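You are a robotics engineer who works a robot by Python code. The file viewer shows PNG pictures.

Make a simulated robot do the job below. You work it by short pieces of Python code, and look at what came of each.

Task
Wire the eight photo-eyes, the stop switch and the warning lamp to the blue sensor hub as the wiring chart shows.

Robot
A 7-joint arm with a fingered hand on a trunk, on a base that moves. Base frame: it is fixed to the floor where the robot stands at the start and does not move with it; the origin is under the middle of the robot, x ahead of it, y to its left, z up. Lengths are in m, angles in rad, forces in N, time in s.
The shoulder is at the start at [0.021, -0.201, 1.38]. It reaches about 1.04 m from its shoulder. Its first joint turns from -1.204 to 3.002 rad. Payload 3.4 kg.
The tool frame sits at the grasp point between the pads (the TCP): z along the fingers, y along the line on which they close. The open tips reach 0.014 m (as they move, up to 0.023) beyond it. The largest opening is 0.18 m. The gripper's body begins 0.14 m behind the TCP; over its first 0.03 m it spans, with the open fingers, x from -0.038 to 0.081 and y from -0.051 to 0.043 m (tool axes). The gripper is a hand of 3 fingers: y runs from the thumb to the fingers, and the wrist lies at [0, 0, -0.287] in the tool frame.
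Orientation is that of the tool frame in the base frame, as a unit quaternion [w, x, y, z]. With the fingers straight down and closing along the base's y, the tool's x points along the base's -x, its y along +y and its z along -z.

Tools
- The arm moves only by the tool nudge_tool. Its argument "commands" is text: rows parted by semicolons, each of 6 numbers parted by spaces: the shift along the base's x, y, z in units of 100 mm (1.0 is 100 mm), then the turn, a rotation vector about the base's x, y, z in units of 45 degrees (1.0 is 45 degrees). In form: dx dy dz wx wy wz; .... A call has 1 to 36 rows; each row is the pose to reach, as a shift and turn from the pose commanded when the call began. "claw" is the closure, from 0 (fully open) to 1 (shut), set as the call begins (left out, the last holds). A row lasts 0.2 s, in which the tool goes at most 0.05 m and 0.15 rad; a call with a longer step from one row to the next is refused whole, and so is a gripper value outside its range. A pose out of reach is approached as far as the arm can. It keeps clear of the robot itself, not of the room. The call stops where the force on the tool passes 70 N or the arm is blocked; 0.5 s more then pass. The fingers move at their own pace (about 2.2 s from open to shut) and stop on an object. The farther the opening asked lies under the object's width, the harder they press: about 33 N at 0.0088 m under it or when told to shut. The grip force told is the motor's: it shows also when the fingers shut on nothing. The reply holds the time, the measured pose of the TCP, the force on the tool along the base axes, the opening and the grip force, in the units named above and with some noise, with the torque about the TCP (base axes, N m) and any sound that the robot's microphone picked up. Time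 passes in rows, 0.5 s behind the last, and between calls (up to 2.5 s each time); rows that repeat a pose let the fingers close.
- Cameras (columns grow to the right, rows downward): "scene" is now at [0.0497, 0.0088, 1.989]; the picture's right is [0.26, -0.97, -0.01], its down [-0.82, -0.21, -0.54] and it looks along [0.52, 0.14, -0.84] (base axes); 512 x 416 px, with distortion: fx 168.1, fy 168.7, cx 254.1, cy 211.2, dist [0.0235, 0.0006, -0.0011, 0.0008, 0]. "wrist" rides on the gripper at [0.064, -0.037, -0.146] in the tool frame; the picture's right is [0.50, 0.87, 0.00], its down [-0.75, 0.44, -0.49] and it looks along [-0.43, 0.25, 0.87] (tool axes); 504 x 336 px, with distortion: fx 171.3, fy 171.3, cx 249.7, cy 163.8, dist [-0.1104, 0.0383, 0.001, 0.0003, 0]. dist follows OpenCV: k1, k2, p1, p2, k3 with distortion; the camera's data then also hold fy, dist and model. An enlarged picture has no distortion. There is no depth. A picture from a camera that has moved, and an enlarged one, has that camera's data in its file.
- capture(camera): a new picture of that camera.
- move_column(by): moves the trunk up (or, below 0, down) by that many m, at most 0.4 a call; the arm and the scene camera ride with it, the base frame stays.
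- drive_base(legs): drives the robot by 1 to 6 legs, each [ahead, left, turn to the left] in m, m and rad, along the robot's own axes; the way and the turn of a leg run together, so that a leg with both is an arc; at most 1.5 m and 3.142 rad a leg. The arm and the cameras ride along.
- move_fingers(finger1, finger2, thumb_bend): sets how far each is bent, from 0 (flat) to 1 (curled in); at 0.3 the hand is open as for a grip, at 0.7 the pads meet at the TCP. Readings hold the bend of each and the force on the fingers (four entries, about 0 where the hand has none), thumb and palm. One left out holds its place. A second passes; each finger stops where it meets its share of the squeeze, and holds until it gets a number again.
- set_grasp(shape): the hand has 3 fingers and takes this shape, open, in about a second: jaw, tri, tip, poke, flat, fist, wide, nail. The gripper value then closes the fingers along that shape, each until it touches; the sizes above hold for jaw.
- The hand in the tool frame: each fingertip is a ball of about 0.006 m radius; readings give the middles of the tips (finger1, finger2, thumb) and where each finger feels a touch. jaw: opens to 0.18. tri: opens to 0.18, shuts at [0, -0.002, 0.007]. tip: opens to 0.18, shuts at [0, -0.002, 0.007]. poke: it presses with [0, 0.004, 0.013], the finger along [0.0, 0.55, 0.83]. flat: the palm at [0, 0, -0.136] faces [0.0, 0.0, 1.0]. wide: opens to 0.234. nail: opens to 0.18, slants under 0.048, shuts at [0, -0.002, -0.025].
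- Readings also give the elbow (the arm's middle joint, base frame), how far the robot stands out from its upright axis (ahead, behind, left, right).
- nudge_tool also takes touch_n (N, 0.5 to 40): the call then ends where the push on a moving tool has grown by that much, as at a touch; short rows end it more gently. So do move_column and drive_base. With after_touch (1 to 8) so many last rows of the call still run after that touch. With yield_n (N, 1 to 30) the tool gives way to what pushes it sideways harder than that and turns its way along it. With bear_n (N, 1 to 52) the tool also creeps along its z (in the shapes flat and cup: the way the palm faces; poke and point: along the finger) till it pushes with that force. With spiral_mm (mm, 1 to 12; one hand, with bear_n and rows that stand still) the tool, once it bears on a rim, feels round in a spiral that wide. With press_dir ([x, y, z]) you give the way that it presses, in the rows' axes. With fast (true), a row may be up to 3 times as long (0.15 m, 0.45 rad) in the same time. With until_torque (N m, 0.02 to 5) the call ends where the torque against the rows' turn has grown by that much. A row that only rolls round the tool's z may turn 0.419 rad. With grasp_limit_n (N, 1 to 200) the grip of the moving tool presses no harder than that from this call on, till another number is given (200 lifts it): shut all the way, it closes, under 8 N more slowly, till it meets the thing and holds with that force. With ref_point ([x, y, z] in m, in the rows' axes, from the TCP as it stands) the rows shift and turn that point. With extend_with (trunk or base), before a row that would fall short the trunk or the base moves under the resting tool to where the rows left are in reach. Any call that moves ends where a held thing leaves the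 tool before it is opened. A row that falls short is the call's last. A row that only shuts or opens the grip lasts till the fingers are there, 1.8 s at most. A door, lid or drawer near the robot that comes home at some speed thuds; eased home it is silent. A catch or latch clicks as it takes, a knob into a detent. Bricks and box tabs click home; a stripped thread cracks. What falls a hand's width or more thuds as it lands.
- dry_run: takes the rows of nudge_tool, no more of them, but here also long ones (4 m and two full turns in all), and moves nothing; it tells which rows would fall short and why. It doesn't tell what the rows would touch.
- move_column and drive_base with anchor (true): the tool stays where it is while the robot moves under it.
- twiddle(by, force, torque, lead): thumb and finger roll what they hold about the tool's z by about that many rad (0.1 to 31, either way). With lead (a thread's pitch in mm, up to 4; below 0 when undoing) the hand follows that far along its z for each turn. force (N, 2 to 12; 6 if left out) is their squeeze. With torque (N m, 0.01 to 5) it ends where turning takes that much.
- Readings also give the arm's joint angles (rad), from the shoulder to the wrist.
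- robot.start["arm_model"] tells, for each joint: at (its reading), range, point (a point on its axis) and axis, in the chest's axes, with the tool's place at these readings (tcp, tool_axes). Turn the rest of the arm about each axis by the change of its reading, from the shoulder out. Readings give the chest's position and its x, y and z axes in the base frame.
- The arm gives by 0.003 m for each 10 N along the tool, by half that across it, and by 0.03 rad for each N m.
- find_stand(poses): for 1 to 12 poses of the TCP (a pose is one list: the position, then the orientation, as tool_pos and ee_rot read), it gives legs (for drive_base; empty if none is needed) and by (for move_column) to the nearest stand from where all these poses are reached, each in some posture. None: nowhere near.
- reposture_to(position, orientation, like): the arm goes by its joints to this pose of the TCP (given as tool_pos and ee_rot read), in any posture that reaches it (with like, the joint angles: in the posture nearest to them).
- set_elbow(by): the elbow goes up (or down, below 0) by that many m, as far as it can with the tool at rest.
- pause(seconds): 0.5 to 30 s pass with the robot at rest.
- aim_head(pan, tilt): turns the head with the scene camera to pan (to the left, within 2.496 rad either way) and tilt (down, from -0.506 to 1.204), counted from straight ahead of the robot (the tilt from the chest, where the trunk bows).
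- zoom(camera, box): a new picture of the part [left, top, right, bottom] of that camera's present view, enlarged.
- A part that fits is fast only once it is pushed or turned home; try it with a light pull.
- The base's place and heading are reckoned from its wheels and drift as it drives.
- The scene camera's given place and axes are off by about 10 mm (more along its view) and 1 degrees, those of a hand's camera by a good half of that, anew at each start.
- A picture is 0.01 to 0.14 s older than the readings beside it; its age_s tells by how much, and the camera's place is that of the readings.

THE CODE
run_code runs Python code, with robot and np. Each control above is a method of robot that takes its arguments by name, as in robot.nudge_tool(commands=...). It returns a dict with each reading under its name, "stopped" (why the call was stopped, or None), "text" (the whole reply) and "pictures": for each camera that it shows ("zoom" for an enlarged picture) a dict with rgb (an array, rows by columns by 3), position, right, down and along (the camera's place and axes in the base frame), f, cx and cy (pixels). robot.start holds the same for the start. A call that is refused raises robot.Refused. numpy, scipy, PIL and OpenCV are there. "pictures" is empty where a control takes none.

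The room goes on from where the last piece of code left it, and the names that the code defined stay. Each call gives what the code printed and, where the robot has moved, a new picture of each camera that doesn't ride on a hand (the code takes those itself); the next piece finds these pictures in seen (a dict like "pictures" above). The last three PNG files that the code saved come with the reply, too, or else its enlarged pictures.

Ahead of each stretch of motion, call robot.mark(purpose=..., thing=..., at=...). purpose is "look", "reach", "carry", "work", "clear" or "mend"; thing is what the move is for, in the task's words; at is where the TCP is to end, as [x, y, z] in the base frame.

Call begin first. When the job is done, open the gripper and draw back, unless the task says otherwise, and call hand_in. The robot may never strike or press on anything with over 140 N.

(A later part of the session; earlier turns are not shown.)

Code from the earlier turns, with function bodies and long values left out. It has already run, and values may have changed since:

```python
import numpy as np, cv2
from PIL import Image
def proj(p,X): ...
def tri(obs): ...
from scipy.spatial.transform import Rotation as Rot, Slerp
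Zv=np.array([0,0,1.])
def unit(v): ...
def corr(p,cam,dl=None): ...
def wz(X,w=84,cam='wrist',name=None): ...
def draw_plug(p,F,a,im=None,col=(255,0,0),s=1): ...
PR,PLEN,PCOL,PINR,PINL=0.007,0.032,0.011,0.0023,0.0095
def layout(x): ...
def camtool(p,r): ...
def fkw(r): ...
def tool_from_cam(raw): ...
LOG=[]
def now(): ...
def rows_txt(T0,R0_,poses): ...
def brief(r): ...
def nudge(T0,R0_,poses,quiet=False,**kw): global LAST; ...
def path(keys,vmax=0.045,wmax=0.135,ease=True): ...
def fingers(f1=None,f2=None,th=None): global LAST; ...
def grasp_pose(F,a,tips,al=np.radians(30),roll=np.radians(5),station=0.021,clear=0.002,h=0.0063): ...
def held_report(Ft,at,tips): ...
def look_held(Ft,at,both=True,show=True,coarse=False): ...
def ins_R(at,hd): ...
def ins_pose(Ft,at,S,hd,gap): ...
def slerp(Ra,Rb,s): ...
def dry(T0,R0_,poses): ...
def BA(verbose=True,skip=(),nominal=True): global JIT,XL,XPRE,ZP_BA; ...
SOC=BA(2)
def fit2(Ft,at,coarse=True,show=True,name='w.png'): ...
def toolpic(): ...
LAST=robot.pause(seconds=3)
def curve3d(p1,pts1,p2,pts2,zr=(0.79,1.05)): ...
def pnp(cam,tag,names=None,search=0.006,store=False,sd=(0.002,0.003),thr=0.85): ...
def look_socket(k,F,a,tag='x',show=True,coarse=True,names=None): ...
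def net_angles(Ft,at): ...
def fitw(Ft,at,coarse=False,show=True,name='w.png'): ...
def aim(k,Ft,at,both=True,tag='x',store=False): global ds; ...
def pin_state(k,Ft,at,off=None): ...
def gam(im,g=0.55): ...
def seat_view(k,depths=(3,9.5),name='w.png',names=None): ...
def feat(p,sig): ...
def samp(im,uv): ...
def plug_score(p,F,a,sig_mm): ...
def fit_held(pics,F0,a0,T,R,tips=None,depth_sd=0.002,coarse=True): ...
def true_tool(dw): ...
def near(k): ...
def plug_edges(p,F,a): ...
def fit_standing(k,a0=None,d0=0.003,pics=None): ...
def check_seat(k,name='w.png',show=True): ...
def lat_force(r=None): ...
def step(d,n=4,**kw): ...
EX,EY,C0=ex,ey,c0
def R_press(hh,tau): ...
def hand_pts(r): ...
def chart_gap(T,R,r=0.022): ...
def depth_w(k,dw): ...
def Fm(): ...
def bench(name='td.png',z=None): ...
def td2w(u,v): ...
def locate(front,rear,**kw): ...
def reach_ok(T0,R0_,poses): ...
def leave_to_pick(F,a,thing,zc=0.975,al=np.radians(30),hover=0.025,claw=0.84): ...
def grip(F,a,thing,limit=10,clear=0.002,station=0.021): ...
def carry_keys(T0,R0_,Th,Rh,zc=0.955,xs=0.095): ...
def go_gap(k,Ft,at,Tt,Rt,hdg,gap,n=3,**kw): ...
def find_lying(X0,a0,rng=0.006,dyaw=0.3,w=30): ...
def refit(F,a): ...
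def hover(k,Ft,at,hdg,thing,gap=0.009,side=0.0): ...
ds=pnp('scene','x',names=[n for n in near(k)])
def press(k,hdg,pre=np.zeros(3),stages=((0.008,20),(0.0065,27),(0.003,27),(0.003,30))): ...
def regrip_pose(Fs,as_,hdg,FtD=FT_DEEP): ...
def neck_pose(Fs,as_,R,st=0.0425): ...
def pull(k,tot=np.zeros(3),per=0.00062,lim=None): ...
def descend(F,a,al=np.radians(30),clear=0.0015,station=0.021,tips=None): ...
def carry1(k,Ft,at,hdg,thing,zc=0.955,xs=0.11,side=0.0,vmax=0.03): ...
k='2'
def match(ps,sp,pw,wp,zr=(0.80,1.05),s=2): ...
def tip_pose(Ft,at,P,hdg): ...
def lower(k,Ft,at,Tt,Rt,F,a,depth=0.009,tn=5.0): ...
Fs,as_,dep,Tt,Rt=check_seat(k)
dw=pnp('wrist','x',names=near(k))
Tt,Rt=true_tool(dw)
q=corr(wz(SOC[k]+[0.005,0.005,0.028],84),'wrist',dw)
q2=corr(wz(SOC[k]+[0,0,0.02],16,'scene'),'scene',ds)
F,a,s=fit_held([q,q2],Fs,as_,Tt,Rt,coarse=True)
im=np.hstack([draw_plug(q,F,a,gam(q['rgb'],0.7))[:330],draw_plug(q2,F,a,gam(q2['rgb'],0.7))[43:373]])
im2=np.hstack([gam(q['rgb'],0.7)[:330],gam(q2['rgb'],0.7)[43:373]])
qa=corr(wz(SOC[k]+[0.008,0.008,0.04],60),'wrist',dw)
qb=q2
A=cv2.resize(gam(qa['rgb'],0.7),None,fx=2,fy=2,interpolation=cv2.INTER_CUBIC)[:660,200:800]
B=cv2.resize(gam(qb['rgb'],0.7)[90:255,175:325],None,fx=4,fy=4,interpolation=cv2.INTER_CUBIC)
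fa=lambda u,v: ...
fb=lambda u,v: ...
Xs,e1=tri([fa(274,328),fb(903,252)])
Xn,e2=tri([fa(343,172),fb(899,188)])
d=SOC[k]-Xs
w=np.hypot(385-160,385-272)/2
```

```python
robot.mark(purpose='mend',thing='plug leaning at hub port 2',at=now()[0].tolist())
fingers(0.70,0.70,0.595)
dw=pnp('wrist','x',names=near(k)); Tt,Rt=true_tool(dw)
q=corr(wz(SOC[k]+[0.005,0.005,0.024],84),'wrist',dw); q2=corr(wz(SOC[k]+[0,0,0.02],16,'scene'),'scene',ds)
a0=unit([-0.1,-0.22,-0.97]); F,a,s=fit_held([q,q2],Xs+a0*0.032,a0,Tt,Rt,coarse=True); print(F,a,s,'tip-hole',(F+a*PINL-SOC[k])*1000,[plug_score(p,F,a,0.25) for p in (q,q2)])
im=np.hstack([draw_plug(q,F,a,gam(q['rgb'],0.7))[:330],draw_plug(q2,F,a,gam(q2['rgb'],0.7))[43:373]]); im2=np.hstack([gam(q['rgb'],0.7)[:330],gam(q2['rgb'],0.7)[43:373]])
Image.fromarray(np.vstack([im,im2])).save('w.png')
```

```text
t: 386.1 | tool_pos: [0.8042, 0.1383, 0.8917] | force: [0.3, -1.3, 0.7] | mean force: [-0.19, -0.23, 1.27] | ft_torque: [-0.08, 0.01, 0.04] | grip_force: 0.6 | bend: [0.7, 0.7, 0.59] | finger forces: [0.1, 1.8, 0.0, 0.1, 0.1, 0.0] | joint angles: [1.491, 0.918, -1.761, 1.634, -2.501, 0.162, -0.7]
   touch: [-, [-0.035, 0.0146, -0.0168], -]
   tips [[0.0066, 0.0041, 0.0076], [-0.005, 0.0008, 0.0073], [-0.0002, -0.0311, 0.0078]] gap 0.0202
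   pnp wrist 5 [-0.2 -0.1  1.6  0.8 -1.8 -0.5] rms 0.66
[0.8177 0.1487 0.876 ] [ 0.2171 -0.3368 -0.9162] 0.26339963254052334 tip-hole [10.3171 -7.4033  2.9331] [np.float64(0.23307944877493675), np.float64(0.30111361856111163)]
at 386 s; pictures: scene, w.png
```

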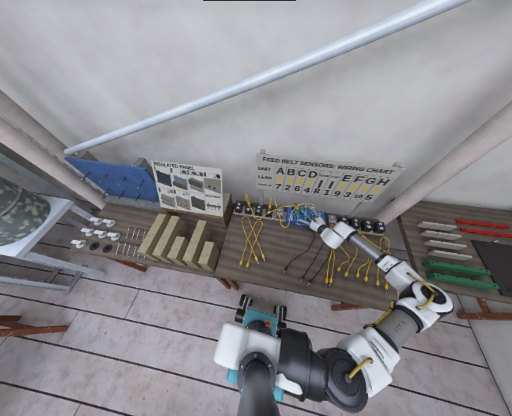

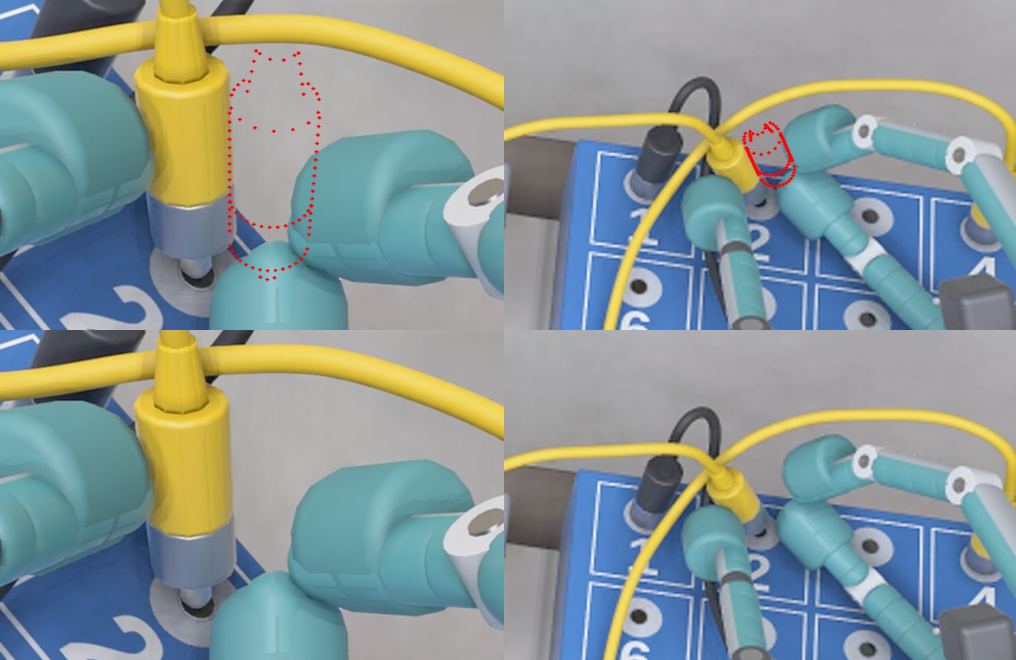

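```python
best=None
for a0 in ([-0.15,-0.55,-0.82],[-0.25,-0.5,-0.82],[-0.05,-0.6,-0.8]):
    a0=unit(a0); r=fit_held([q,q2],SOC[k]-a0*(PINL-0.0005),a0,Tt,Rt,coarse=True)
    if best is None or r[2]>best[2]: best=r
F,a,s=best; print(F,a,s,'tip-hole',(F+a*PINL-SOC[k])*1000,[plug_score(p,F,a,0.25) for p in (q,q2)],'lean',np.degrees(np.arccos(-a[2])),'az',np.degrees(np.arctan2(-a[1],-a[0])))
Image.fromarray(np.hstack([draw_plug(q,F,a,gam(q['rgb'],0.7))[:330],draw_plug(q2,F,a,gam(q2['rgb'],0.7))[43:373]])).save('w.png')
held_report(Rt.T@(F-Tt),Rt.T@a,LAST['fingertips'])
def pose_on(F,a,hdg,FtD,atD):
    zt=np.array([0,0,1.]); ht=unit(zt-(zt@atD)*atD); Bt=np.stack([atD,ht,np.cross(atD,ht)],1)
    h_=np.array([np.cos(hdg),np.sin(hdg),0]); h_=unit(h_-(h_@a)*a); R=np.stack([a,h_,np.cross(a,h_)],1)@Bt.T
    return F-R@FtD,R
for hh in (20,30,40,50,60):
    for tl in (30,20):
        atD=np.array([-np.cos(np.radians(tl)),0,np.sin(np.radians(tl))]); FtD=np.array([0,-0.0115,0.0068])+atD*0.021
        T_,R_=pose_on(F,a,np.radians(hh),FtD,atD)
        pts=[T_+R_@p_ for p_,_ in hand_pts(0.012)]
        print(hh,tl,'z',R_[:,2].round(2),'chart',round(chart_gap(T_,R_,0.012)*1000),'thumb',(T_+R_@[0,-0.028,0.007]).round(3),'thumb knuckle',(T_+R_@[0,-0.067,-0.07]).round(3),'f2 link',(T_+R_@[-0.035,0.016,-0.018]).round(3),reach_ok(Tt,Rt,[(T_,R_)]))
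```

```text
[0.8077 0.1568 0.8729] [ 0.133  -0.48   -0.8671] 0.5322853110249657 tip-hole [-0.4411 -0.6533  0.3277] [np.float64(0.5855651654577237), np.float64(0.49068426195066245)] lean 29.87205889076267 az 105.49121549981112
   in hand F [-0.0117 -0.0129  0.0193] a [-0.8573  0.4807  0.184 ] tilt 10.6 stations [ 9.6  1.3 20.7] radii [25.8 19.4 12.9]
20 30 z [ 0.89  0.04 -0.46] chart 65 thumb [0.8   0.18  0.883] thumb knuckle [0.72  0.209 0.899] f2 link [0.779 0.123 0.891] True
DRY: would fall short: row 1 (row 1: joint 5 at its end (1 is at the shoulder); short by 0.004 m and 0.122 rad; another posture of the arm reaches the last pose; with extend_with the robot looks for a place from which the rows are in reach)
fingertips at the last pose, as now bent (base frame): [[0.812, 0.157, 0.904], [0.808, 0.153, 0.894], [0.8, 0.182, 0.882]]
20 20 z [ 0.93  0.14 -0.33] chart 78 thumb [0.8   0.18  0.883] thumb knuckle [0.717 0.201 0.889] f2 link [0.783 0.121 0.885] False
30 30 z [ 0.84  0.14 -0.53] chart 57 thumb [0.798 0.179 0.883] thumb knuckle [0.716 0.198 0.905] f2 link [0.785 0.12  0.893] True
30 20 z [ 0.88  0.25 -0.4 ] chart 70 thumb [0.798 0.179 0.883] thumb knuckle [0.713 0.19  0.895] f2 link [0.789 0.119 0.887] True
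40 30 z [ 0.77  0.24 -0.59] chart 49 thumb [0.796 0.178 0.883] thumb knuckle [0.714 0.186 0.911] f2 link [0.791 0.118 0.895] True
40 20 z [ 0.81  0.36 -0.47] chart 60 thumb [0.796 0.178 0.883] thumb knuckle [0.711 0.177 0.901] f2 link [0.795 0.117 0.889] True
50 30 z [ 0.68  0.33 -0.65] chart 39 thumb [0.794 0.177 0.884] thumb knuckle [0.714 0.174 0.918] f2 link [0.799 0.117 0.897] True
50 20 z [ 0.71  0.45 -0.54] chart 49 thumb [0.794 0.177 0.884] thumb knuckle [0.712 0.164 0.909] f2 link [0.802 0.116 0.891] True
60 30 z [ 0.57  0.41 -0.71] chart 30 thumb [0.792 0.175 0.885] thumb knuckle [0.717 0.161 0.925] f2 link [0.807 0.117 0.899] True
60 20 z [ 0.59  0.54 -0.6 ] chart 38 thumb [0.792 0.175 0.885] thumb knuckle [0.715 0.151 0.916] f2 link [0.81  0.116 0.892] True
at 386 s; pictures: scene, w.png
```

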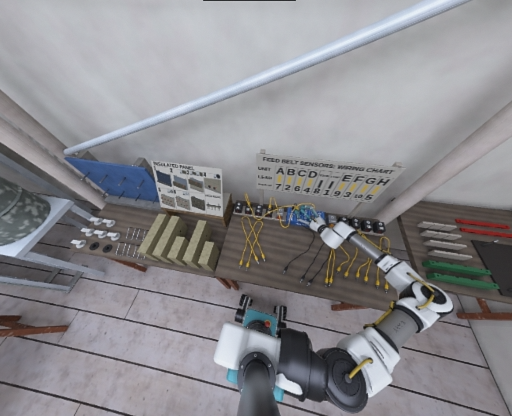

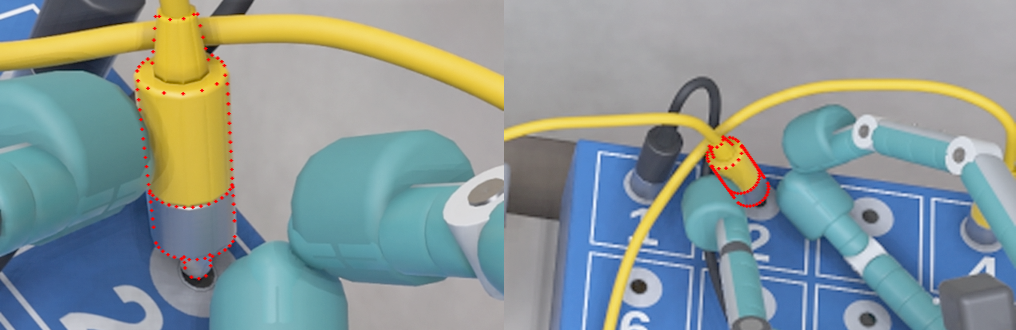

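```python
TH=np.array([-0.0002,-0.0311,0.0078]); th0=Tt+Rt@TH; print(th0)
atD=np.array([-np.cos(np.radians(28)),0,np.sin(np.radians(28))]); FtD=np.array([0,-0.0165,0.0068])+atD*0.021
T_,R_=pose_on(F,a,np.radians(52),FtD,atD); th1=T_+R_@TH; print(th1,Rot.from_matrix(R_@Rt.T).magnitude())
poses=[]
for s in np.linspace(0,1,8)[1:]:
    R1=slerp(Rt,R_,s); poses.append((th0+(th1-th0)*s-R1@TH+Zv*0.002*np.sin(np.pi*s),R1))
if reach_ok(Tt,Rt,poses):
    robot.mark(purpose='mend',thing='plug leaning at hub port 2',at=T_.tolist())
    nudge(Tt,Rt,poses)
def look_free(k,F,a):
    dw=pnp('wrist','x',names=near(k)); Tt,Rt=true_tool(dw)
    q=corr(wz(F-a*0.014,84),'wrist',dw); q2=corr(wz(F-a*0.012,16,'scene'),'scene',ds)
    F,a,s=fit_held([q,q2],F,a,Tt,Rt,coarse=True); print(F,a,'tip-hole',((F+a*PINL-SOC[k])*1000).round(1),[round(float(plug_score(p,F,a,0.25)),2) for p in (q,q2)],'lean',np.degrees(np.arccos(-a[2])).round(1),'az',np.degrees(np.arctan2(-a[1],-a[0])).round(0))
    held_report(Rt.T@(F-Tt),Rt.T@a,LAST['fingertips']); net_angles(Rt.T@(F-Tt),Rt.T@a)
    Image.fromarray(np.hstack([draw_plug(q,F,a,gam(q['rgb'],0.7))[:330],draw_plug(q2,F,a,gam(q2['rgb'],0.7))[43:373]])).save('w.png')
    return F,a,Tt,Rt
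F,a,Tt,Rt=look_free(k,F,a)
```

```text
[0.7924 0.168  0.8882]
[0.7951 0.1753 0.8842] 0.6176661851075183
t: 388.2 | tool_pos: [0.8119, 0.155, 0.905] | force: [-0.3, -0.5, 0.1] | ft_torque: [0.04, -0.01, -0.01] | grip_force: 0.0 | bend: [0.7, 0.7, 0.59] | finger forces: [0.0, 0.0, 0.1, 0.1, 0.1, 0.1] | joint angles: [2.108, 0.508, -2.487, 1.599, -2.227, 0.206, -0.866]
   joints allow a turn about the tool's z of: [4.887, -2.443]
   pnp wrist 7 [-1.  -1.3  0.   2.  -1.5  0.3] rms 0.37
[0.8169 0.1554 0.8724] [ 0.5458 -0.3513 -0.7607] tip-hole [12.6 -0.9  0.8] [0.49, 0.55] lean 40.5 az 147.0
   in hand F [-0.019  -0.0098  0.0217] a [-0.6354  0.2633  0.726 ] tilt 46.5 stations [22.5 14.3 28.5] radii [22.6 18.5 14.5]
   contact angles toward tips (f1,f2,thumb) [-26.  -7. -48.]
at 388 s; pictures: scene, w.png
```

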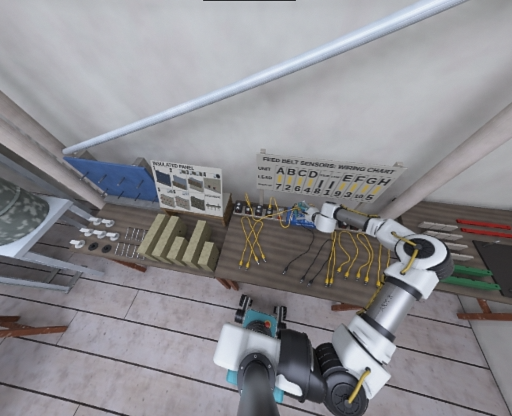

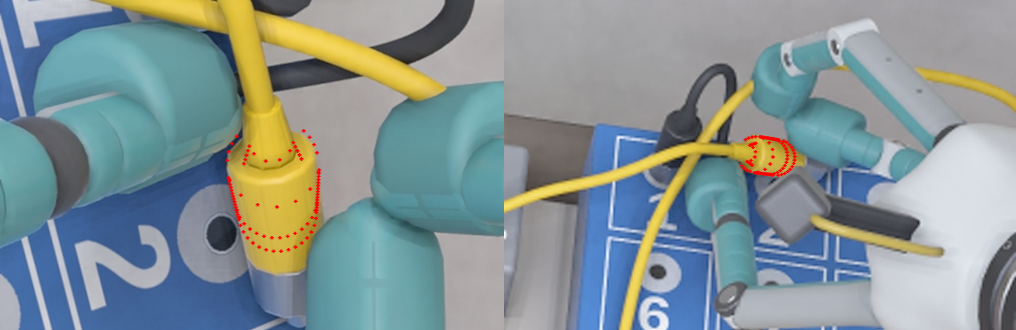

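```python
dw=pnp('wrist','x',names=near(k)); Tt,Rt=true_tool(dw)
q=corr(wz(F-a*0.004,84),'wrist',dw); q2=corr(wz(F-a*0.012,16,'scene'),'scene',ds)
Sh=F-a*0.030; res=[]
for a0 in ([0.3,-0.6,-0.7],[0.1,-0.7,-0.7],[0.2,-0.8,-0.5],[0.4,-0.5,-0.75],[0.0,-0.6,-0.8]):
    a0=unit(a0); r=fit_held([q,q2],Sh+a0*0.032,a0,Tt,Rt,coarse=True); res.append(r); print(r[0],r[1],round(r[2],2))
F,a,s=max(res,key=lambda r:r[2]); print('tip',F+a*PINL)
held_report(Rt.T@(F-Tt),Rt.T@a,LAST['fingertips']); net_angles(Rt.T@(F-Tt),Rt.T@a)
im=np.hstack([draw_plug(q,F,a,gam(q['rgb'],0.7))[:330],draw_plug(q2,F,a,gam(q2['rgb'],0.7))[43:373]]); im2=np.hstack([gam(q['rgb'],0.7)[:330],gam(q2['rgb'],0.7)[43:373]])
Image.fromarray(np.vstack([im,im2])).save('w.png')
```

```text
pnp wrist 7 [-1.  -1.3  0.   2.  -1.5  0.3] rms 0.37
[0.8185 0.1504 0.8706] [ 0.5096 -0.5191 -0.6862] 0.55
[0.8185 0.1504 0.8706] [ 0.51   -0.5193 -0.6857] 0.55
[0.8178 0.1411 0.8719] [ 0.3531 -0.8186 -0.4529] 0.48
[0.8185 0.1504 0.8706] [ 0.51   -0.5186 -0.6862] 0.55
[0.8056 0.1515 0.8678] [ 0.1094 -0.4867 -0.8667] 0.24
tip [0.8233 0.1455 0.8641]
   in hand F [-0.0234 -0.0066  0.0221] a [-0.7187  0.3637  0.5926] tilt 36.3 stations [25.7 16.7 34.8] radii [22.8 18.2 12.6]
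   contact angles toward tips (f1,f2,thumb) [-21.  -5. -49.]
at 388 s; pictures: w.png
```

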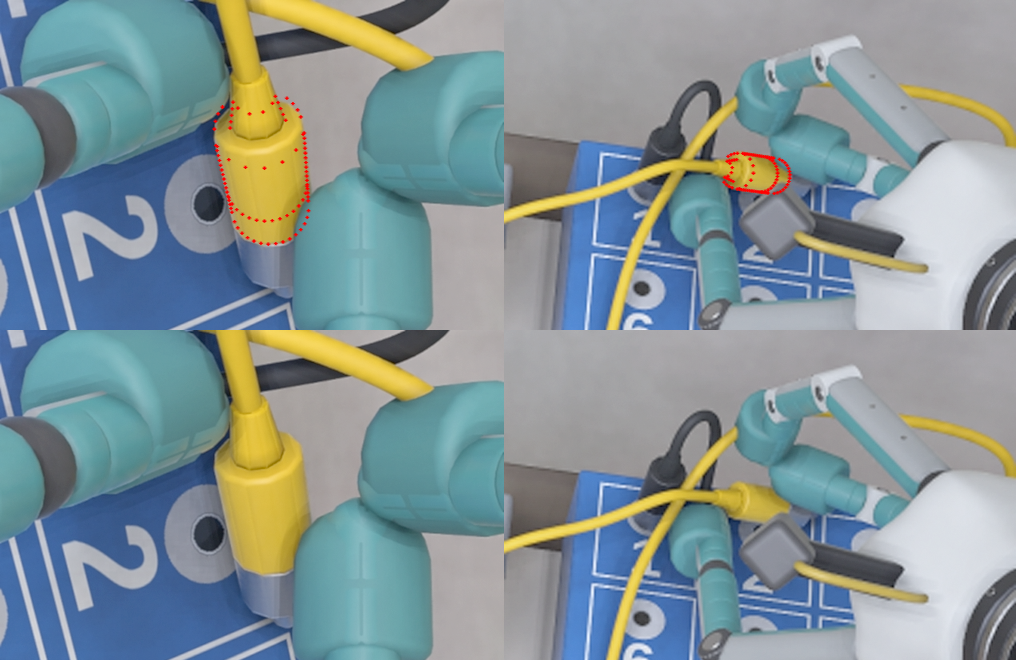

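```python
Xs,e1=tri([(q,260,131),(q2,236,211)]); print(Xs,e1)
F,a,s=res[2]; F,a,s=fit_held([q,q2],F,a,Tt,Rt,coarse=False); print(F,a,s,'tip',F+a*PINL,'shoulder',F-a*0.032)
held_report(Rt.T@(F-Tt),Rt.T@a,LAST['fingertips']); net_angles(Rt.T@(F-Tt),Rt.T@a)
im=np.hstack([draw_plug(q,F,a,gam(q['rgb'],0.7))[:330],draw_plug(q2,F,a,gam(q2['rgb'],0.7))[43:373]])
Image.fromarray(im).save('w.png')
ps=wz(SOC['STOP']+Zv*0.05,80,'scene'); Image.fromarray(cv2.resize(gam(ps['rgb'],0.8),None,fx=2,fy=2,interpolation=cv2.INTER_CUBIC)).save('s.png')
```

```text
[0.8076 0.1655 0.8863] 0.0005161150530974433
[0.8179 0.141  0.8718] [ 0.3521 -0.8187 -0.4536] 0.48301362485259514 tip [0.8213 0.1333 0.8675] shoulder [0.8067 0.1672 0.8863]
   in hand F [-0.0297 -0.0012  0.0175] a [-0.824   0.5192  0.2267] tilt 13.1 stations [28.6 18.5 42.3] radii [23.8 18.   9.1]
   contact angles toward tips (f1,f2,thumb) [ 1. 10. 88.]
at 388 s; pictures: w.png, s.png
```

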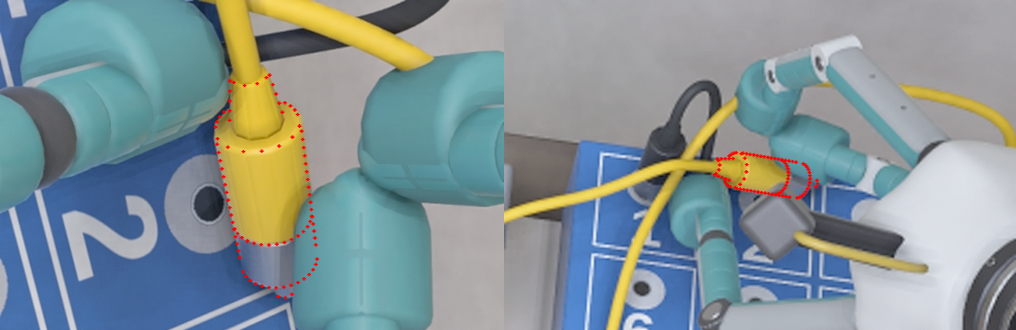

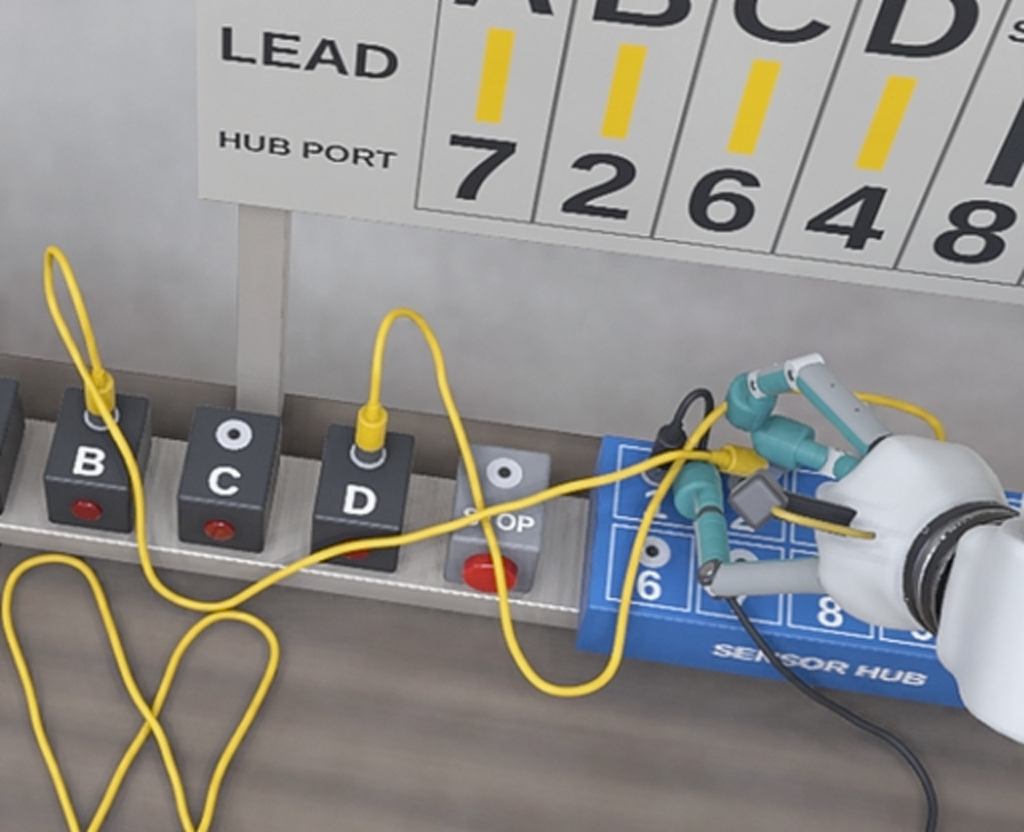

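```python
import linecache
keys=[k_ for k_ in linecache.cache if not k_.startswith('/')]
print(len(keys),keys[:3])
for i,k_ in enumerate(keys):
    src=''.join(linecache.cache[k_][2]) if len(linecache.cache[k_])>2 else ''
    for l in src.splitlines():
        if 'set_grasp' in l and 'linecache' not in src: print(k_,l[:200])
print(len(LOG))
for i,t in enumerate(LOG):
    import re
    m=re.search(r'^t: ([\d.]+)',t,re.M); b=re.search(r'bend: (\[.*?\])',t); ft=re.search(r'fingertips: (\[\[.*?\]\])',t)
    if ft:
        z=np.array(eval(ft.group(1)))
        if z[:,2].min()<0.002: print(i,m and m.group(1),b and b.group(1),z.tolist())
```

```text
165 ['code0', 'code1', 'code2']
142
at 388 s; pictures: none, as the robot has not moved
```

```python
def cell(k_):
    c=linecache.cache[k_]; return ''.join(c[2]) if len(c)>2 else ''
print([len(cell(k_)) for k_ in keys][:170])
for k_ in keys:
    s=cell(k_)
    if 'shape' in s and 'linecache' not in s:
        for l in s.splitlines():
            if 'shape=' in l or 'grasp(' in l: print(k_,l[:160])
print(LAST['text'])
```

```text
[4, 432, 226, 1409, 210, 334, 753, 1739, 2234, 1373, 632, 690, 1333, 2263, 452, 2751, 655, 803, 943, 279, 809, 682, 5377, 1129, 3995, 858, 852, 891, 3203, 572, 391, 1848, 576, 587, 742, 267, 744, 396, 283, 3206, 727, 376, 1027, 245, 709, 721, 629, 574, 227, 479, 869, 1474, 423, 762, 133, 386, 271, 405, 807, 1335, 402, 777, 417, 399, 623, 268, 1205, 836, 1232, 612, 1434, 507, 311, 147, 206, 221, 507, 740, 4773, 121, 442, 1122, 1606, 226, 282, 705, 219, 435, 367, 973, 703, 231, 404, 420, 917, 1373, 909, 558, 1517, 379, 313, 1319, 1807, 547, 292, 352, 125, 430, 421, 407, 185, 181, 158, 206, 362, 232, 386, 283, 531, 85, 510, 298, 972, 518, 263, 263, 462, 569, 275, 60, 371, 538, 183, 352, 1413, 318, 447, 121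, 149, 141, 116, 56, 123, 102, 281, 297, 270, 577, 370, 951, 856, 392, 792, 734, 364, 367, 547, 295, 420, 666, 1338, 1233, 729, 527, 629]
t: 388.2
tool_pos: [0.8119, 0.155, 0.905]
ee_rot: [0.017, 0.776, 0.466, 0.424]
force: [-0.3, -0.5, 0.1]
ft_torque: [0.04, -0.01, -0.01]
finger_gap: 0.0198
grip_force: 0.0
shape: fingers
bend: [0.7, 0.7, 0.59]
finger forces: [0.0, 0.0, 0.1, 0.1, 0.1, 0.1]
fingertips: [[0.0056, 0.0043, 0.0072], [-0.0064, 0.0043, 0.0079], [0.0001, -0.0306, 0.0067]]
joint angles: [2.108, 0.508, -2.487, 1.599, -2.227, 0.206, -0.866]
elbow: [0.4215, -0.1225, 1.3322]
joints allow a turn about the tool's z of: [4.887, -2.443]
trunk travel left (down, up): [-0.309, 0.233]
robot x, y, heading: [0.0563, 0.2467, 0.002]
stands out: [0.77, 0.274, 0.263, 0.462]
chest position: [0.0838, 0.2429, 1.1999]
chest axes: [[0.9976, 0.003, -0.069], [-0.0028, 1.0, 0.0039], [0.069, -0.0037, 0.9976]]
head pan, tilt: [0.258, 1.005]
at 388 s; pictures: none, as the robot has not moved
```

```python
T0,R0_=now(); d=R0_@np.array([0.009,0.002,0.0])
robot.mark(purpose='mend',thing='plug lying on the hub by port 2',at=(T0+d).tolist())
nudge(T0,R0_,[(T0+d*0.5,R0_),(T0+d,R0_)])
F,a,Tt,Rt=look_free(k,F,a); print('tip',F+a*PINL)
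for st in (0.036,0.042,0.05): print(st,(Rt.T@(F-a*st-Tt)*1000).round(1))
```

```text
t: 389.3 | tool_pos: [0.8145, 0.1599, 0.91] | force: [-0.1, -0.7, -0.6] | ft_torque: [-0.01, 0.04, 0.01] | grip_force: 0.1 | bend: [0.7, 0.7, 0.59] | finger forces: [0.0, 0.1, 0.0, 0.0, 0.0, 0.1] | joint angles: [2.124, 0.482, -2.505, 1.59, -2.201, 0.195, -0.864]
   joints allow a turn about the tool's z of: [4.887, -2.443]
   pnp wrist 6 [ 0.1 -0.9  0.   0.1 -0.3 -2. ] rms 0.26
[0.819  0.1448 0.8716] [ 0.3098 -0.7847 -0.537 ] tip-hole [ 12.6 -15.6   2.1] [0.69, 0.33] lean 57.5 az 112.0
   in hand F [-0.0348 -0.0041  0.0198] a [-0.8605  0.4358  0.2639] tilt 15.3 stations [34.4 23.9 45. ] radii [26.  21.2  8. ]
   contact angles toward tips (f1,f2,thumb) [-0.  8. 62.]
tip [0.822  0.1374 0.8665]
0.036 [ -3.8 -19.8  10.3]
0.042 [  1.3 -22.4   8.7]
0.05 [  8.2 -25.9   6.6]
at 390 s; pictures: scene, w.png
```

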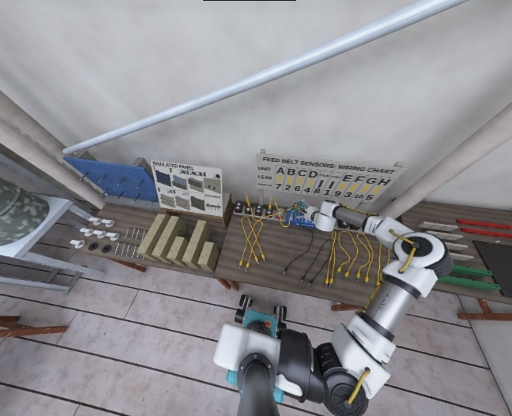

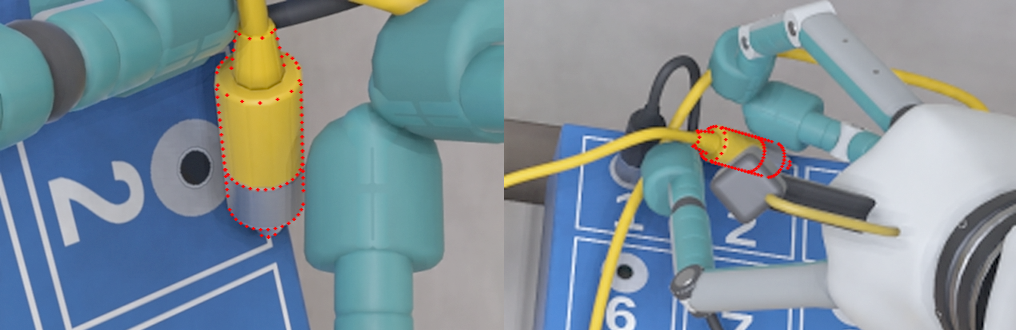

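```python
T0,R0_=now(); d=R0_@np.array([0.002,0.0,0.0])
nudge(T0,R0_,[(T0+d,R0_)]*8,claw=1.0,grasp_limit_n=12); print(LAST['fingertips'])
Fg=Tt+Rt@np.array([-0.038,-0.005,0.020]); ag=Rt@unit([-0.95,0.03,0.31])
F,a,Tt,Rt=look_free(k,Fg,ag); print('tip',F+a*PINL)
```

```text
t: 392.1 | tool_pos: [0.8153, 0.1626, 0.9114] | force: [-0.1, -0.8, 0.7] | mean force: [-0.28, -1.08, 0.34] | ft_torque: [0.01, -0.01, 0.02] | grip_force: 0.1 | bend: [0.73, 0.71, 0.66] | finger forces: [0.0, 0.0, 0.1, 0.0, 0.0, 0.0] | joint angles: [2.131, 0.475, -2.51, 1.588, -2.192, 0.192, -0.862]
   joints allow a turn about the tool's z of: [4.887, -2.443]
[[-0.0023, -0.0087, 0.0065], [0.0018, 0.0038, 0.0082], [0.0002, -0.0139, 0.0056]]
   pnp wrist 5 [-1.  -0.7  0.7  1.2 -1.   0. ] rms 0.25
[0.8124 0.1382 0.8687] [-0.1921 -0.5717 -0.7977] tip-hole [  1.1 -20.2  -3.2] [0.18, 0.17] lean 37.1 az 71.0
   in hand F [-0.0456 -0.0064  0.0151] a [-0.9735 -0.1523  0.1708] tilt 9.8 stations [43.2 48.8 45. ] radii [ 9.1  3.1 14.6]
   contact angles toward tips (f1,f2,thumb) [-79.  -6.   1.]
tip [0.8105 0.1328 0.8611]
at 402 s; pictures: scene, w.png
```

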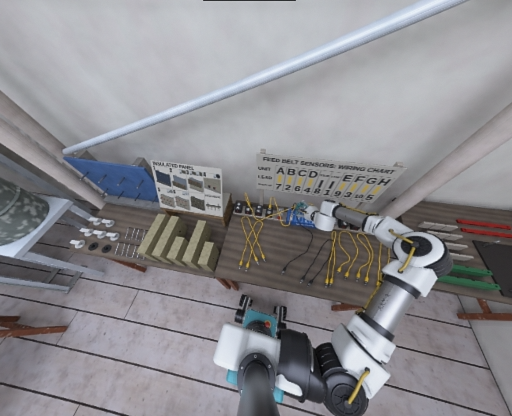

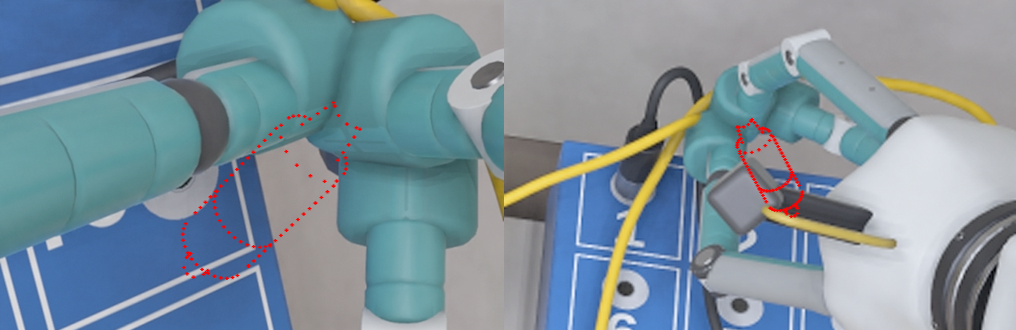

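```python
T0,R0_=now(); d=-R0_[:,2]*0.05+Zv*0.005
robot.mark(purpose='mend',thing='plug lying on the hub by port 2',at=(T0+d).tolist())
nudge(T0,R0_,[(T0+d*s,R0_) for s in (0.12,0.35,0.7,1.0)],claw=0.80,grasp_limit_n=9)
dw=pnp('wrist','x',names=near(k)); Tt,Rt=true_tool(dw)
q=corr(wz(SOC[k]+[0.005,0.005,0.015],130),'wrist',dw); q2=corr(wz(SOC[k]+[0,0.02,0.02],30,'scene'),'scene',ds)
Image.fromarray(cv2.resize(gam(q['rgb'],0.7),None,fx=2,fy=2,interpolation=cv2.INTER_CUBIC)).save('w.png'); Image.fromarray(cv2.resize(gam(q2['rgb'],0.7),None,fx=2,fy=2,interpolation=cv2.INTER_CUBIC)).save('s.png')
```

```text
t: 405.8 | tool_pos: [0.7822, 0.1449, 0.947] | force: [0.0, -0.6, -1.0] | ft_torque: [-0.05, -0.02, 0.02] | grip_force: 0.1 | bend: [0.62, 0.62, 0.62] | finger forces: [0.1, 0.0, 0.0, 0.0, 0.0, 0.0] | joint angles: [2.258, 0.548, -2.548, 1.731, -2.168, 0.216, -0.883]
   joints allow a turn about the tool's z of: [4.712, -2.094]
   pnp wrist 6 [ 0.5 -0.8  0.1  1.7 -1.3  1.1] rms 0.48
at 406 s; pictures: scene, w.png, s.png
```

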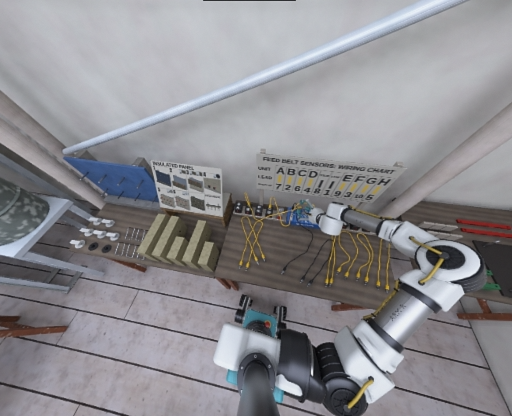

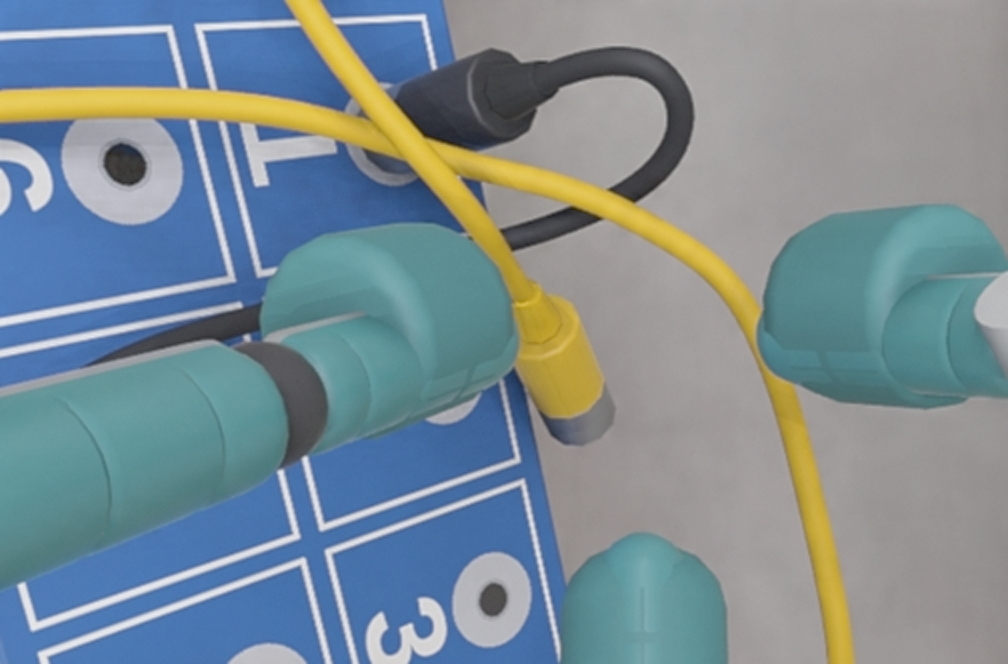

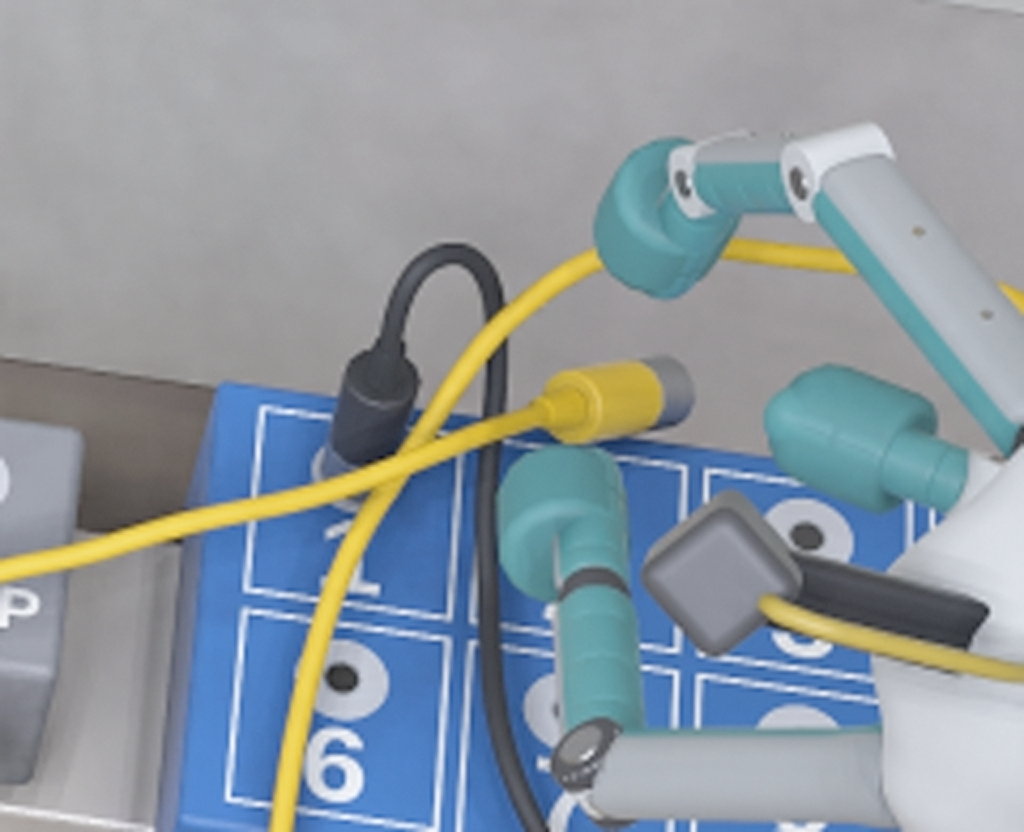

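```python
pw=corr(wz([0.77,0.24,0.885],190),'wrist',dw); ps=corr(wz([0.76,0.27,0.885],44,'scene'),'scene',ds)
Image.fromarray(cv2.resize(gam(pw['rgb'],0.8),None,fx=2,fy=2,interpolation=cv2.INTER_CUBIC)).save('w.png'); Image.fromarray(cv2.resize(gam(ps['rgb'],0.8),None,fx=2,fy=2,interpolation=cv2.INTER_CUBIC)).save('s.png'); print(pw['position'])
```

```text
[0.679  0.1651 1.0617]
at 406 s; pictures: w.png, s.png
```

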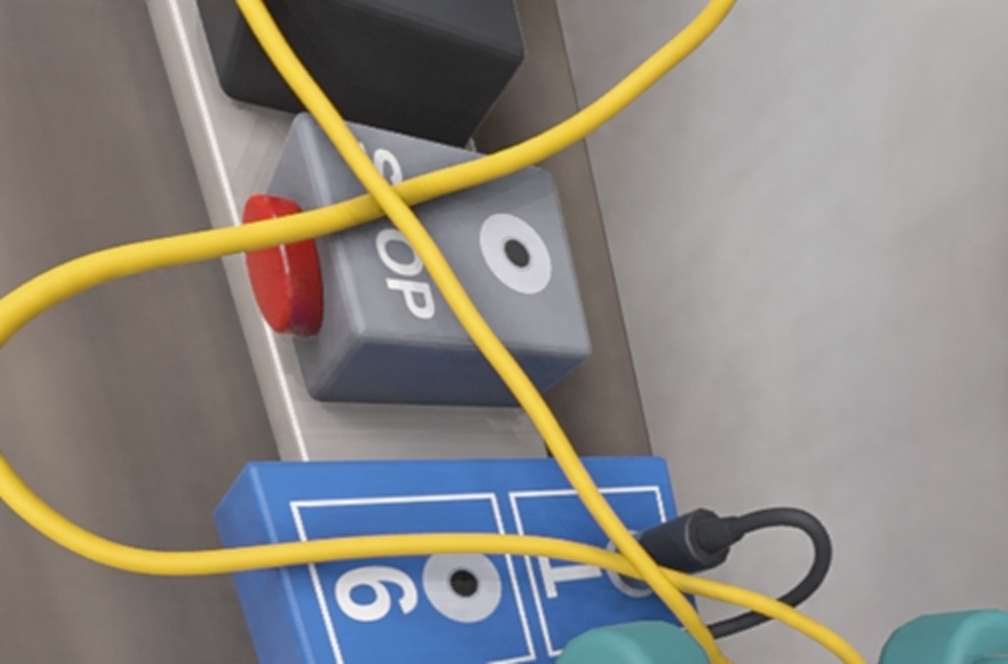

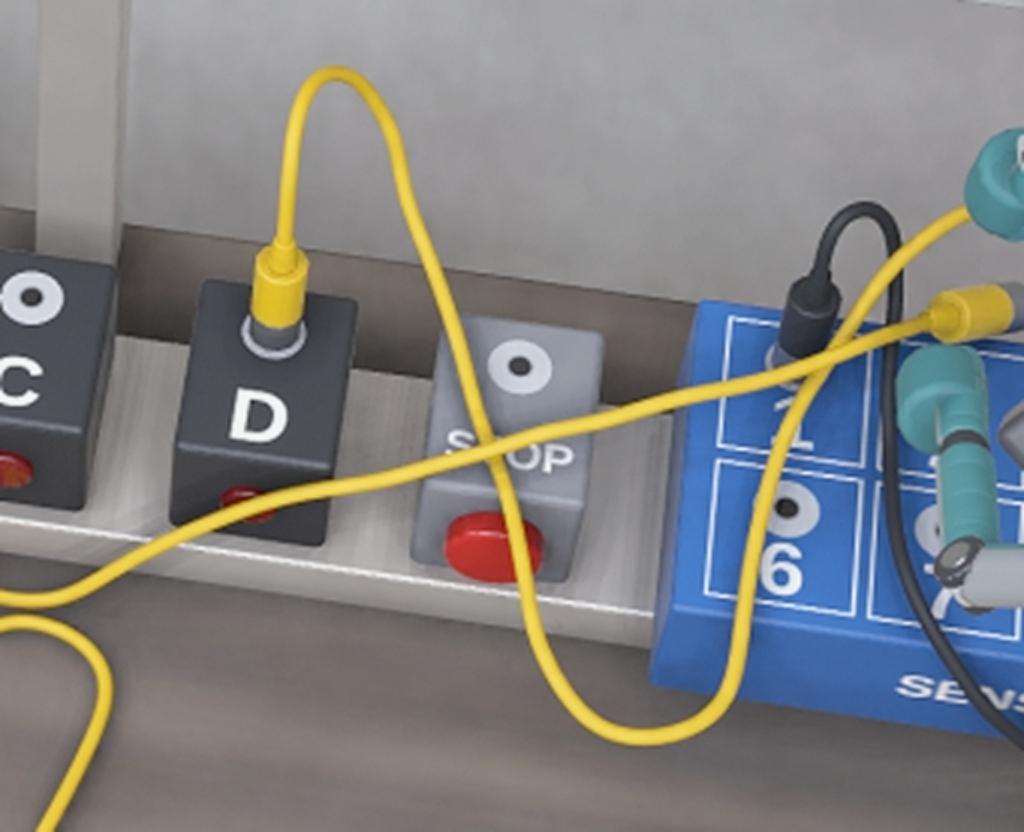

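```python
print('L1'); match(ps,[(870,341),(820,362),(760,381),(700,396),(640,411),(570,430),(495,451),(420,470),(340,487),(270,502)],pw,[(245,0),(290,72),(340,135),(390,203),(440,270),(475,325),(520,382),(560,447),(600,507),(650,572),(700,630),(722,660)])
print('L4 D side'); match(ps,[(440,290),(465,375),(495,460),(518,550),(535,640),(580,715)],pw,[(720,5),(650,70),(570,130),(480,168),(390,200),(300,226),(200,243),(100,265),(30,300),(0,330)])
print('L4 hub side'); match(ps,[(850,325),(805,400),(772,470),(750,570),(735,680)],pw,[(0,470),(50,530),(120,560),(200,563),(300,553),(420,545),(540,546),(620,562),(700,585),(780,615),(840,655)])
```

```text
L1
(870, 341) [[0.796, 0.18, 0.897]]
(820, 362) [[0.786, 0.193, 0.897], [0.785, 0.193, 0.899]]
(760, 381) [[0.776, 0.207, 0.897], [0.774, 0.208, 0.9]]
(700, 396) [[0.766, 0.223, 0.899], [0.763, 0.223, 0.903]]
(640, 411) [[0.762, 0.237, 0.892]]
(570, 430) [[0.753, 0.255, 0.889], [0.751, 0.255, 0.892]]
(495, 451) [[0.747, 0.273, 0.88], [0.745, 0.273, 0.882], [0.744, 0.273, 0.884]]
(420, 470) [[0.744, 0.292, 0.866]]
(340, 487) [[0.748, 0.314, 0.841], [0.746, 0.314, 0.844], [0.745, 0.314, 0.846], [0.744, 0.314, 0.848], [0.743, 0.313, 0.85], [0.742, 0.313, 0.852], [0.74, 0.313, 0.854], [0.739, 0.313, 0.857]]
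(270, 502) [[0.753, 0.334, 0.816], [0.751, 0.334, 0.82], [0.749, 0.333, 0.823], [0.746, 0.333, 0.828], [0.745, 0.333, 0.83]]
L4 D side
(440, 290) [[0.798, 0.298, 0.876]]
(465, 375) [[0.775, 0.286, 0.87]]
(495, 460) [[0.751, 0.273, 0.868]]
(518, 550) [[0.726, 0.261, 0.866]]
(535, 640) [[0.701, 0.252, 0.862]]
(580, 715) []
L4 hub side
(850, 325) [[0.799, 0.187, 0.899]]
(805, 400) [[0.777, 0.194, 0.891]]
(772, 470) [[0.761, 0.199, 0.878], [0.76, 0.199, 0.88]]
(750, 570) [[0.732, 0.199, 0.871]]
(735, 680) [[0.699, 0.198, 0.869], [0.685, 0.2, 0.893]]
at 406 s; pictures: none, as the robot has not moved
```

```python
PL=np.array([0.763,0.228,0.896]); xl=unit([-0.48,0.877,-0.08]); zz=unit(np.array([0.877*np.sin(0.45),0.48*np.sin(0.45),-np.cos(0.45)])); zz=unit(zz-(zz@xl)*xl)
Rr=np.stack([xl,np.cross(zz,xl),zz],1); Tr=PL-Rr@np.array([0,-0.004,0.003])
T0,R0_=now(); Tv=Tr-zz*0.03
poses=path([(T0,R0_),((T0+Tv)/2+Zv*0.012-EX*0.005,slerp(R0_,Rr,0.6)),(Tv,Rr)],vmax=0.035,wmax=0.12)
print(Tr,len(poses),min(chart_gap(*p_) for p_ in poses+[(Tr,Rr)]))
if reach_ok(T0,R0_,poses+[(Tr,Rr)]):
    robot.mark(purpose='mend',thing='yellow lead of photo-eye B',at=Tr.tolist())
    nudge(T0,R0_,poses)
    dw=pnp('wrist','x',names=near('STOP')); Tt,Rt=true_tool(dw)
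    pw=corr(wz(PL,130),'wrist',dw); ps=corr(wz([0.76,0.24,0.885],34,'scene'),'scene',ds)
    A=gam(pw['rgb'],0.8); B=gam(ps['rgb'],0.8)
    for X in ([0.796,0.18,0.897],[0.786,0.193,0.897],[0.775,0.207,0.898],PL,[0.752,0.255,0.89],[0.746,0.273,0.882]):
        for im,p in ((A,pw),(B,ps)):
            u,v=proj(p,X)[0]; cv2.circle(im,(int(u),int(v)),2,(255,0,0),-1)
    Image.fromarray(np.hstack([A[:332],B[42:374]])).save('w.png')
```

```text
[0.7648 0.2294 0.9004] 11 0.0449752045147459
t: 408.5 | tool_pos: [0.7518, 0.2256, 0.9287] | force: [-0.6, -0.5, 0.2] | ft_torque: [0.02, 0.0, 0.0] | grip_force: 0.0 | bend: [0.62, 0.62, 0.62] | finger forces: [0.0, 0.0, 0.0, 0.1, 0.0, 0.1] | joint angles: [2.019, 0.428, -2.162, 1.477, -1.466, 0.831, -2.632]
   joints allow a turn about the tool's z of: [5.76, -0.349]
   pnp wrist 5 [ 0.2 -1.  -0.3 -0.3 -0.4 -0.5] rms 0.32
at 409 s; pictures: scene, w.png
```

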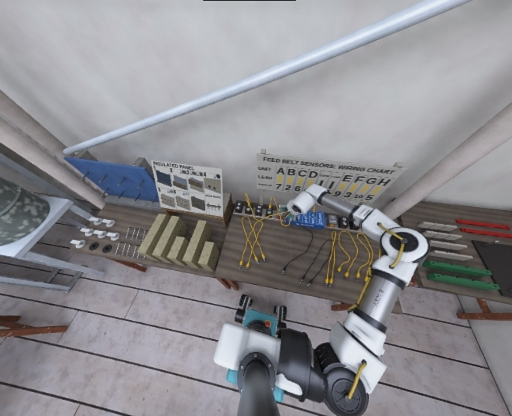

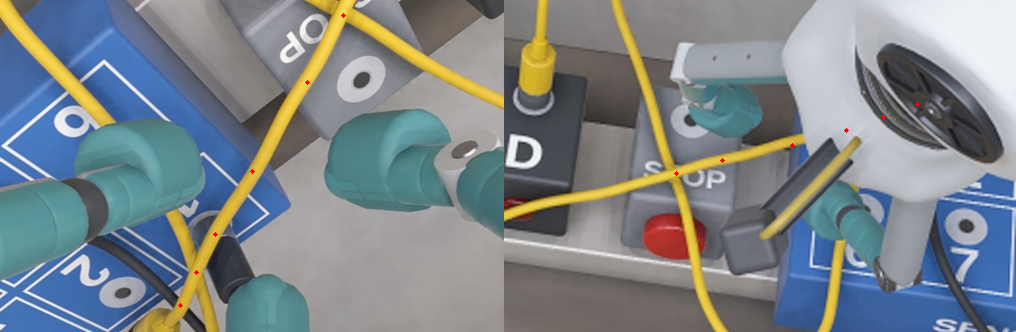

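```python
Tr=PL-Rr@np.array([0,-0.004,0.0005])
nudge(Tt,Rt,[(Tt+(Tr-Tt)*s,Rr) for s in (0.4,0.8,1.0)])
T0,R0_=now(); nudge(T0,R0_,[(T0,R0_)]*4,claw=1.0,grasp_limit_n=9); print(LAST['fingertips'])
T0,R0_=now(); d=-R0_[:,2]*0.03
nudge(T0,R0_,[(T0+d*s,R0_) for s in (0.25,0.6,1.0)])
pw=wz(now()[0],170); ps=wz([0.76,0.24,0.885],50,'scene')
Image.fromarray(np.hstack([gam(pw['rgb'],0.8)[:332],gam(ps['rgb'],0.8)[42:374]])).save('w.png')
```

```text
t: 409.7 | tool_pos: [0.7666, 0.2276, 0.8991] | force: [0.3, 0.5, 0.2] | ft_torque: [-0.02, 0.02, 0.0] | grip_force: 0.0 | bend: [0.62, 0.62, 0.62] | finger forces: [0.1, 0.0, 0.0, 0.0, 0.0, 0.1] | joint angles: [1.957, 0.398, -2.166, 1.408, -1.484, 0.801, -2.639]
   joints allow a turn about the tool's z of: [5.76, -0.349]
t: 411.7 | tool_pos: [0.7669, 0.2277, 0.8989] | force: [0.0, 0.6, -0.6] | mean force: [-0.08, 0.02, 0.09] | ft_torque: [0.01, 0.02, 0.02] | grip_force: 8.8 | bend: [0.69, 0.7, 0.7] | finger forces: [0.0, 0.0, 0.0, 0.0, 0.0, 0.1] | joint angles: [1.955, 0.398, -2.166, 1.408, -1.484, 0.801, -2.639]
   joints allow a turn about the tool's z of: [5.76, -0.349]
[[0.0057, 0.0033, 0.0084], [-0.003, 0.0033, 0.0078], [-0.0001, -0.0072, 0.0082]]
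t: 412.9 | tool_pos: [0.7527, 0.2244, 0.9265] | force: [-0.5, -1.1, -0.7] | ft_torque: [-0.01, 0.0, -0.01] | grip_force: 9.2 | bend: [0.69, 0.7, 0.7] | finger forces: [0.0, 0.0, 0.0, 0.0, 0.0, 0.1] | joint angles: [2.007, 0.431, -2.154, 1.471, -1.48, 0.836, -2.621]
   joints allow a turn about the tool's z of: [5.76, -0.349]
at 413 s; pictures: scene, w.png
```

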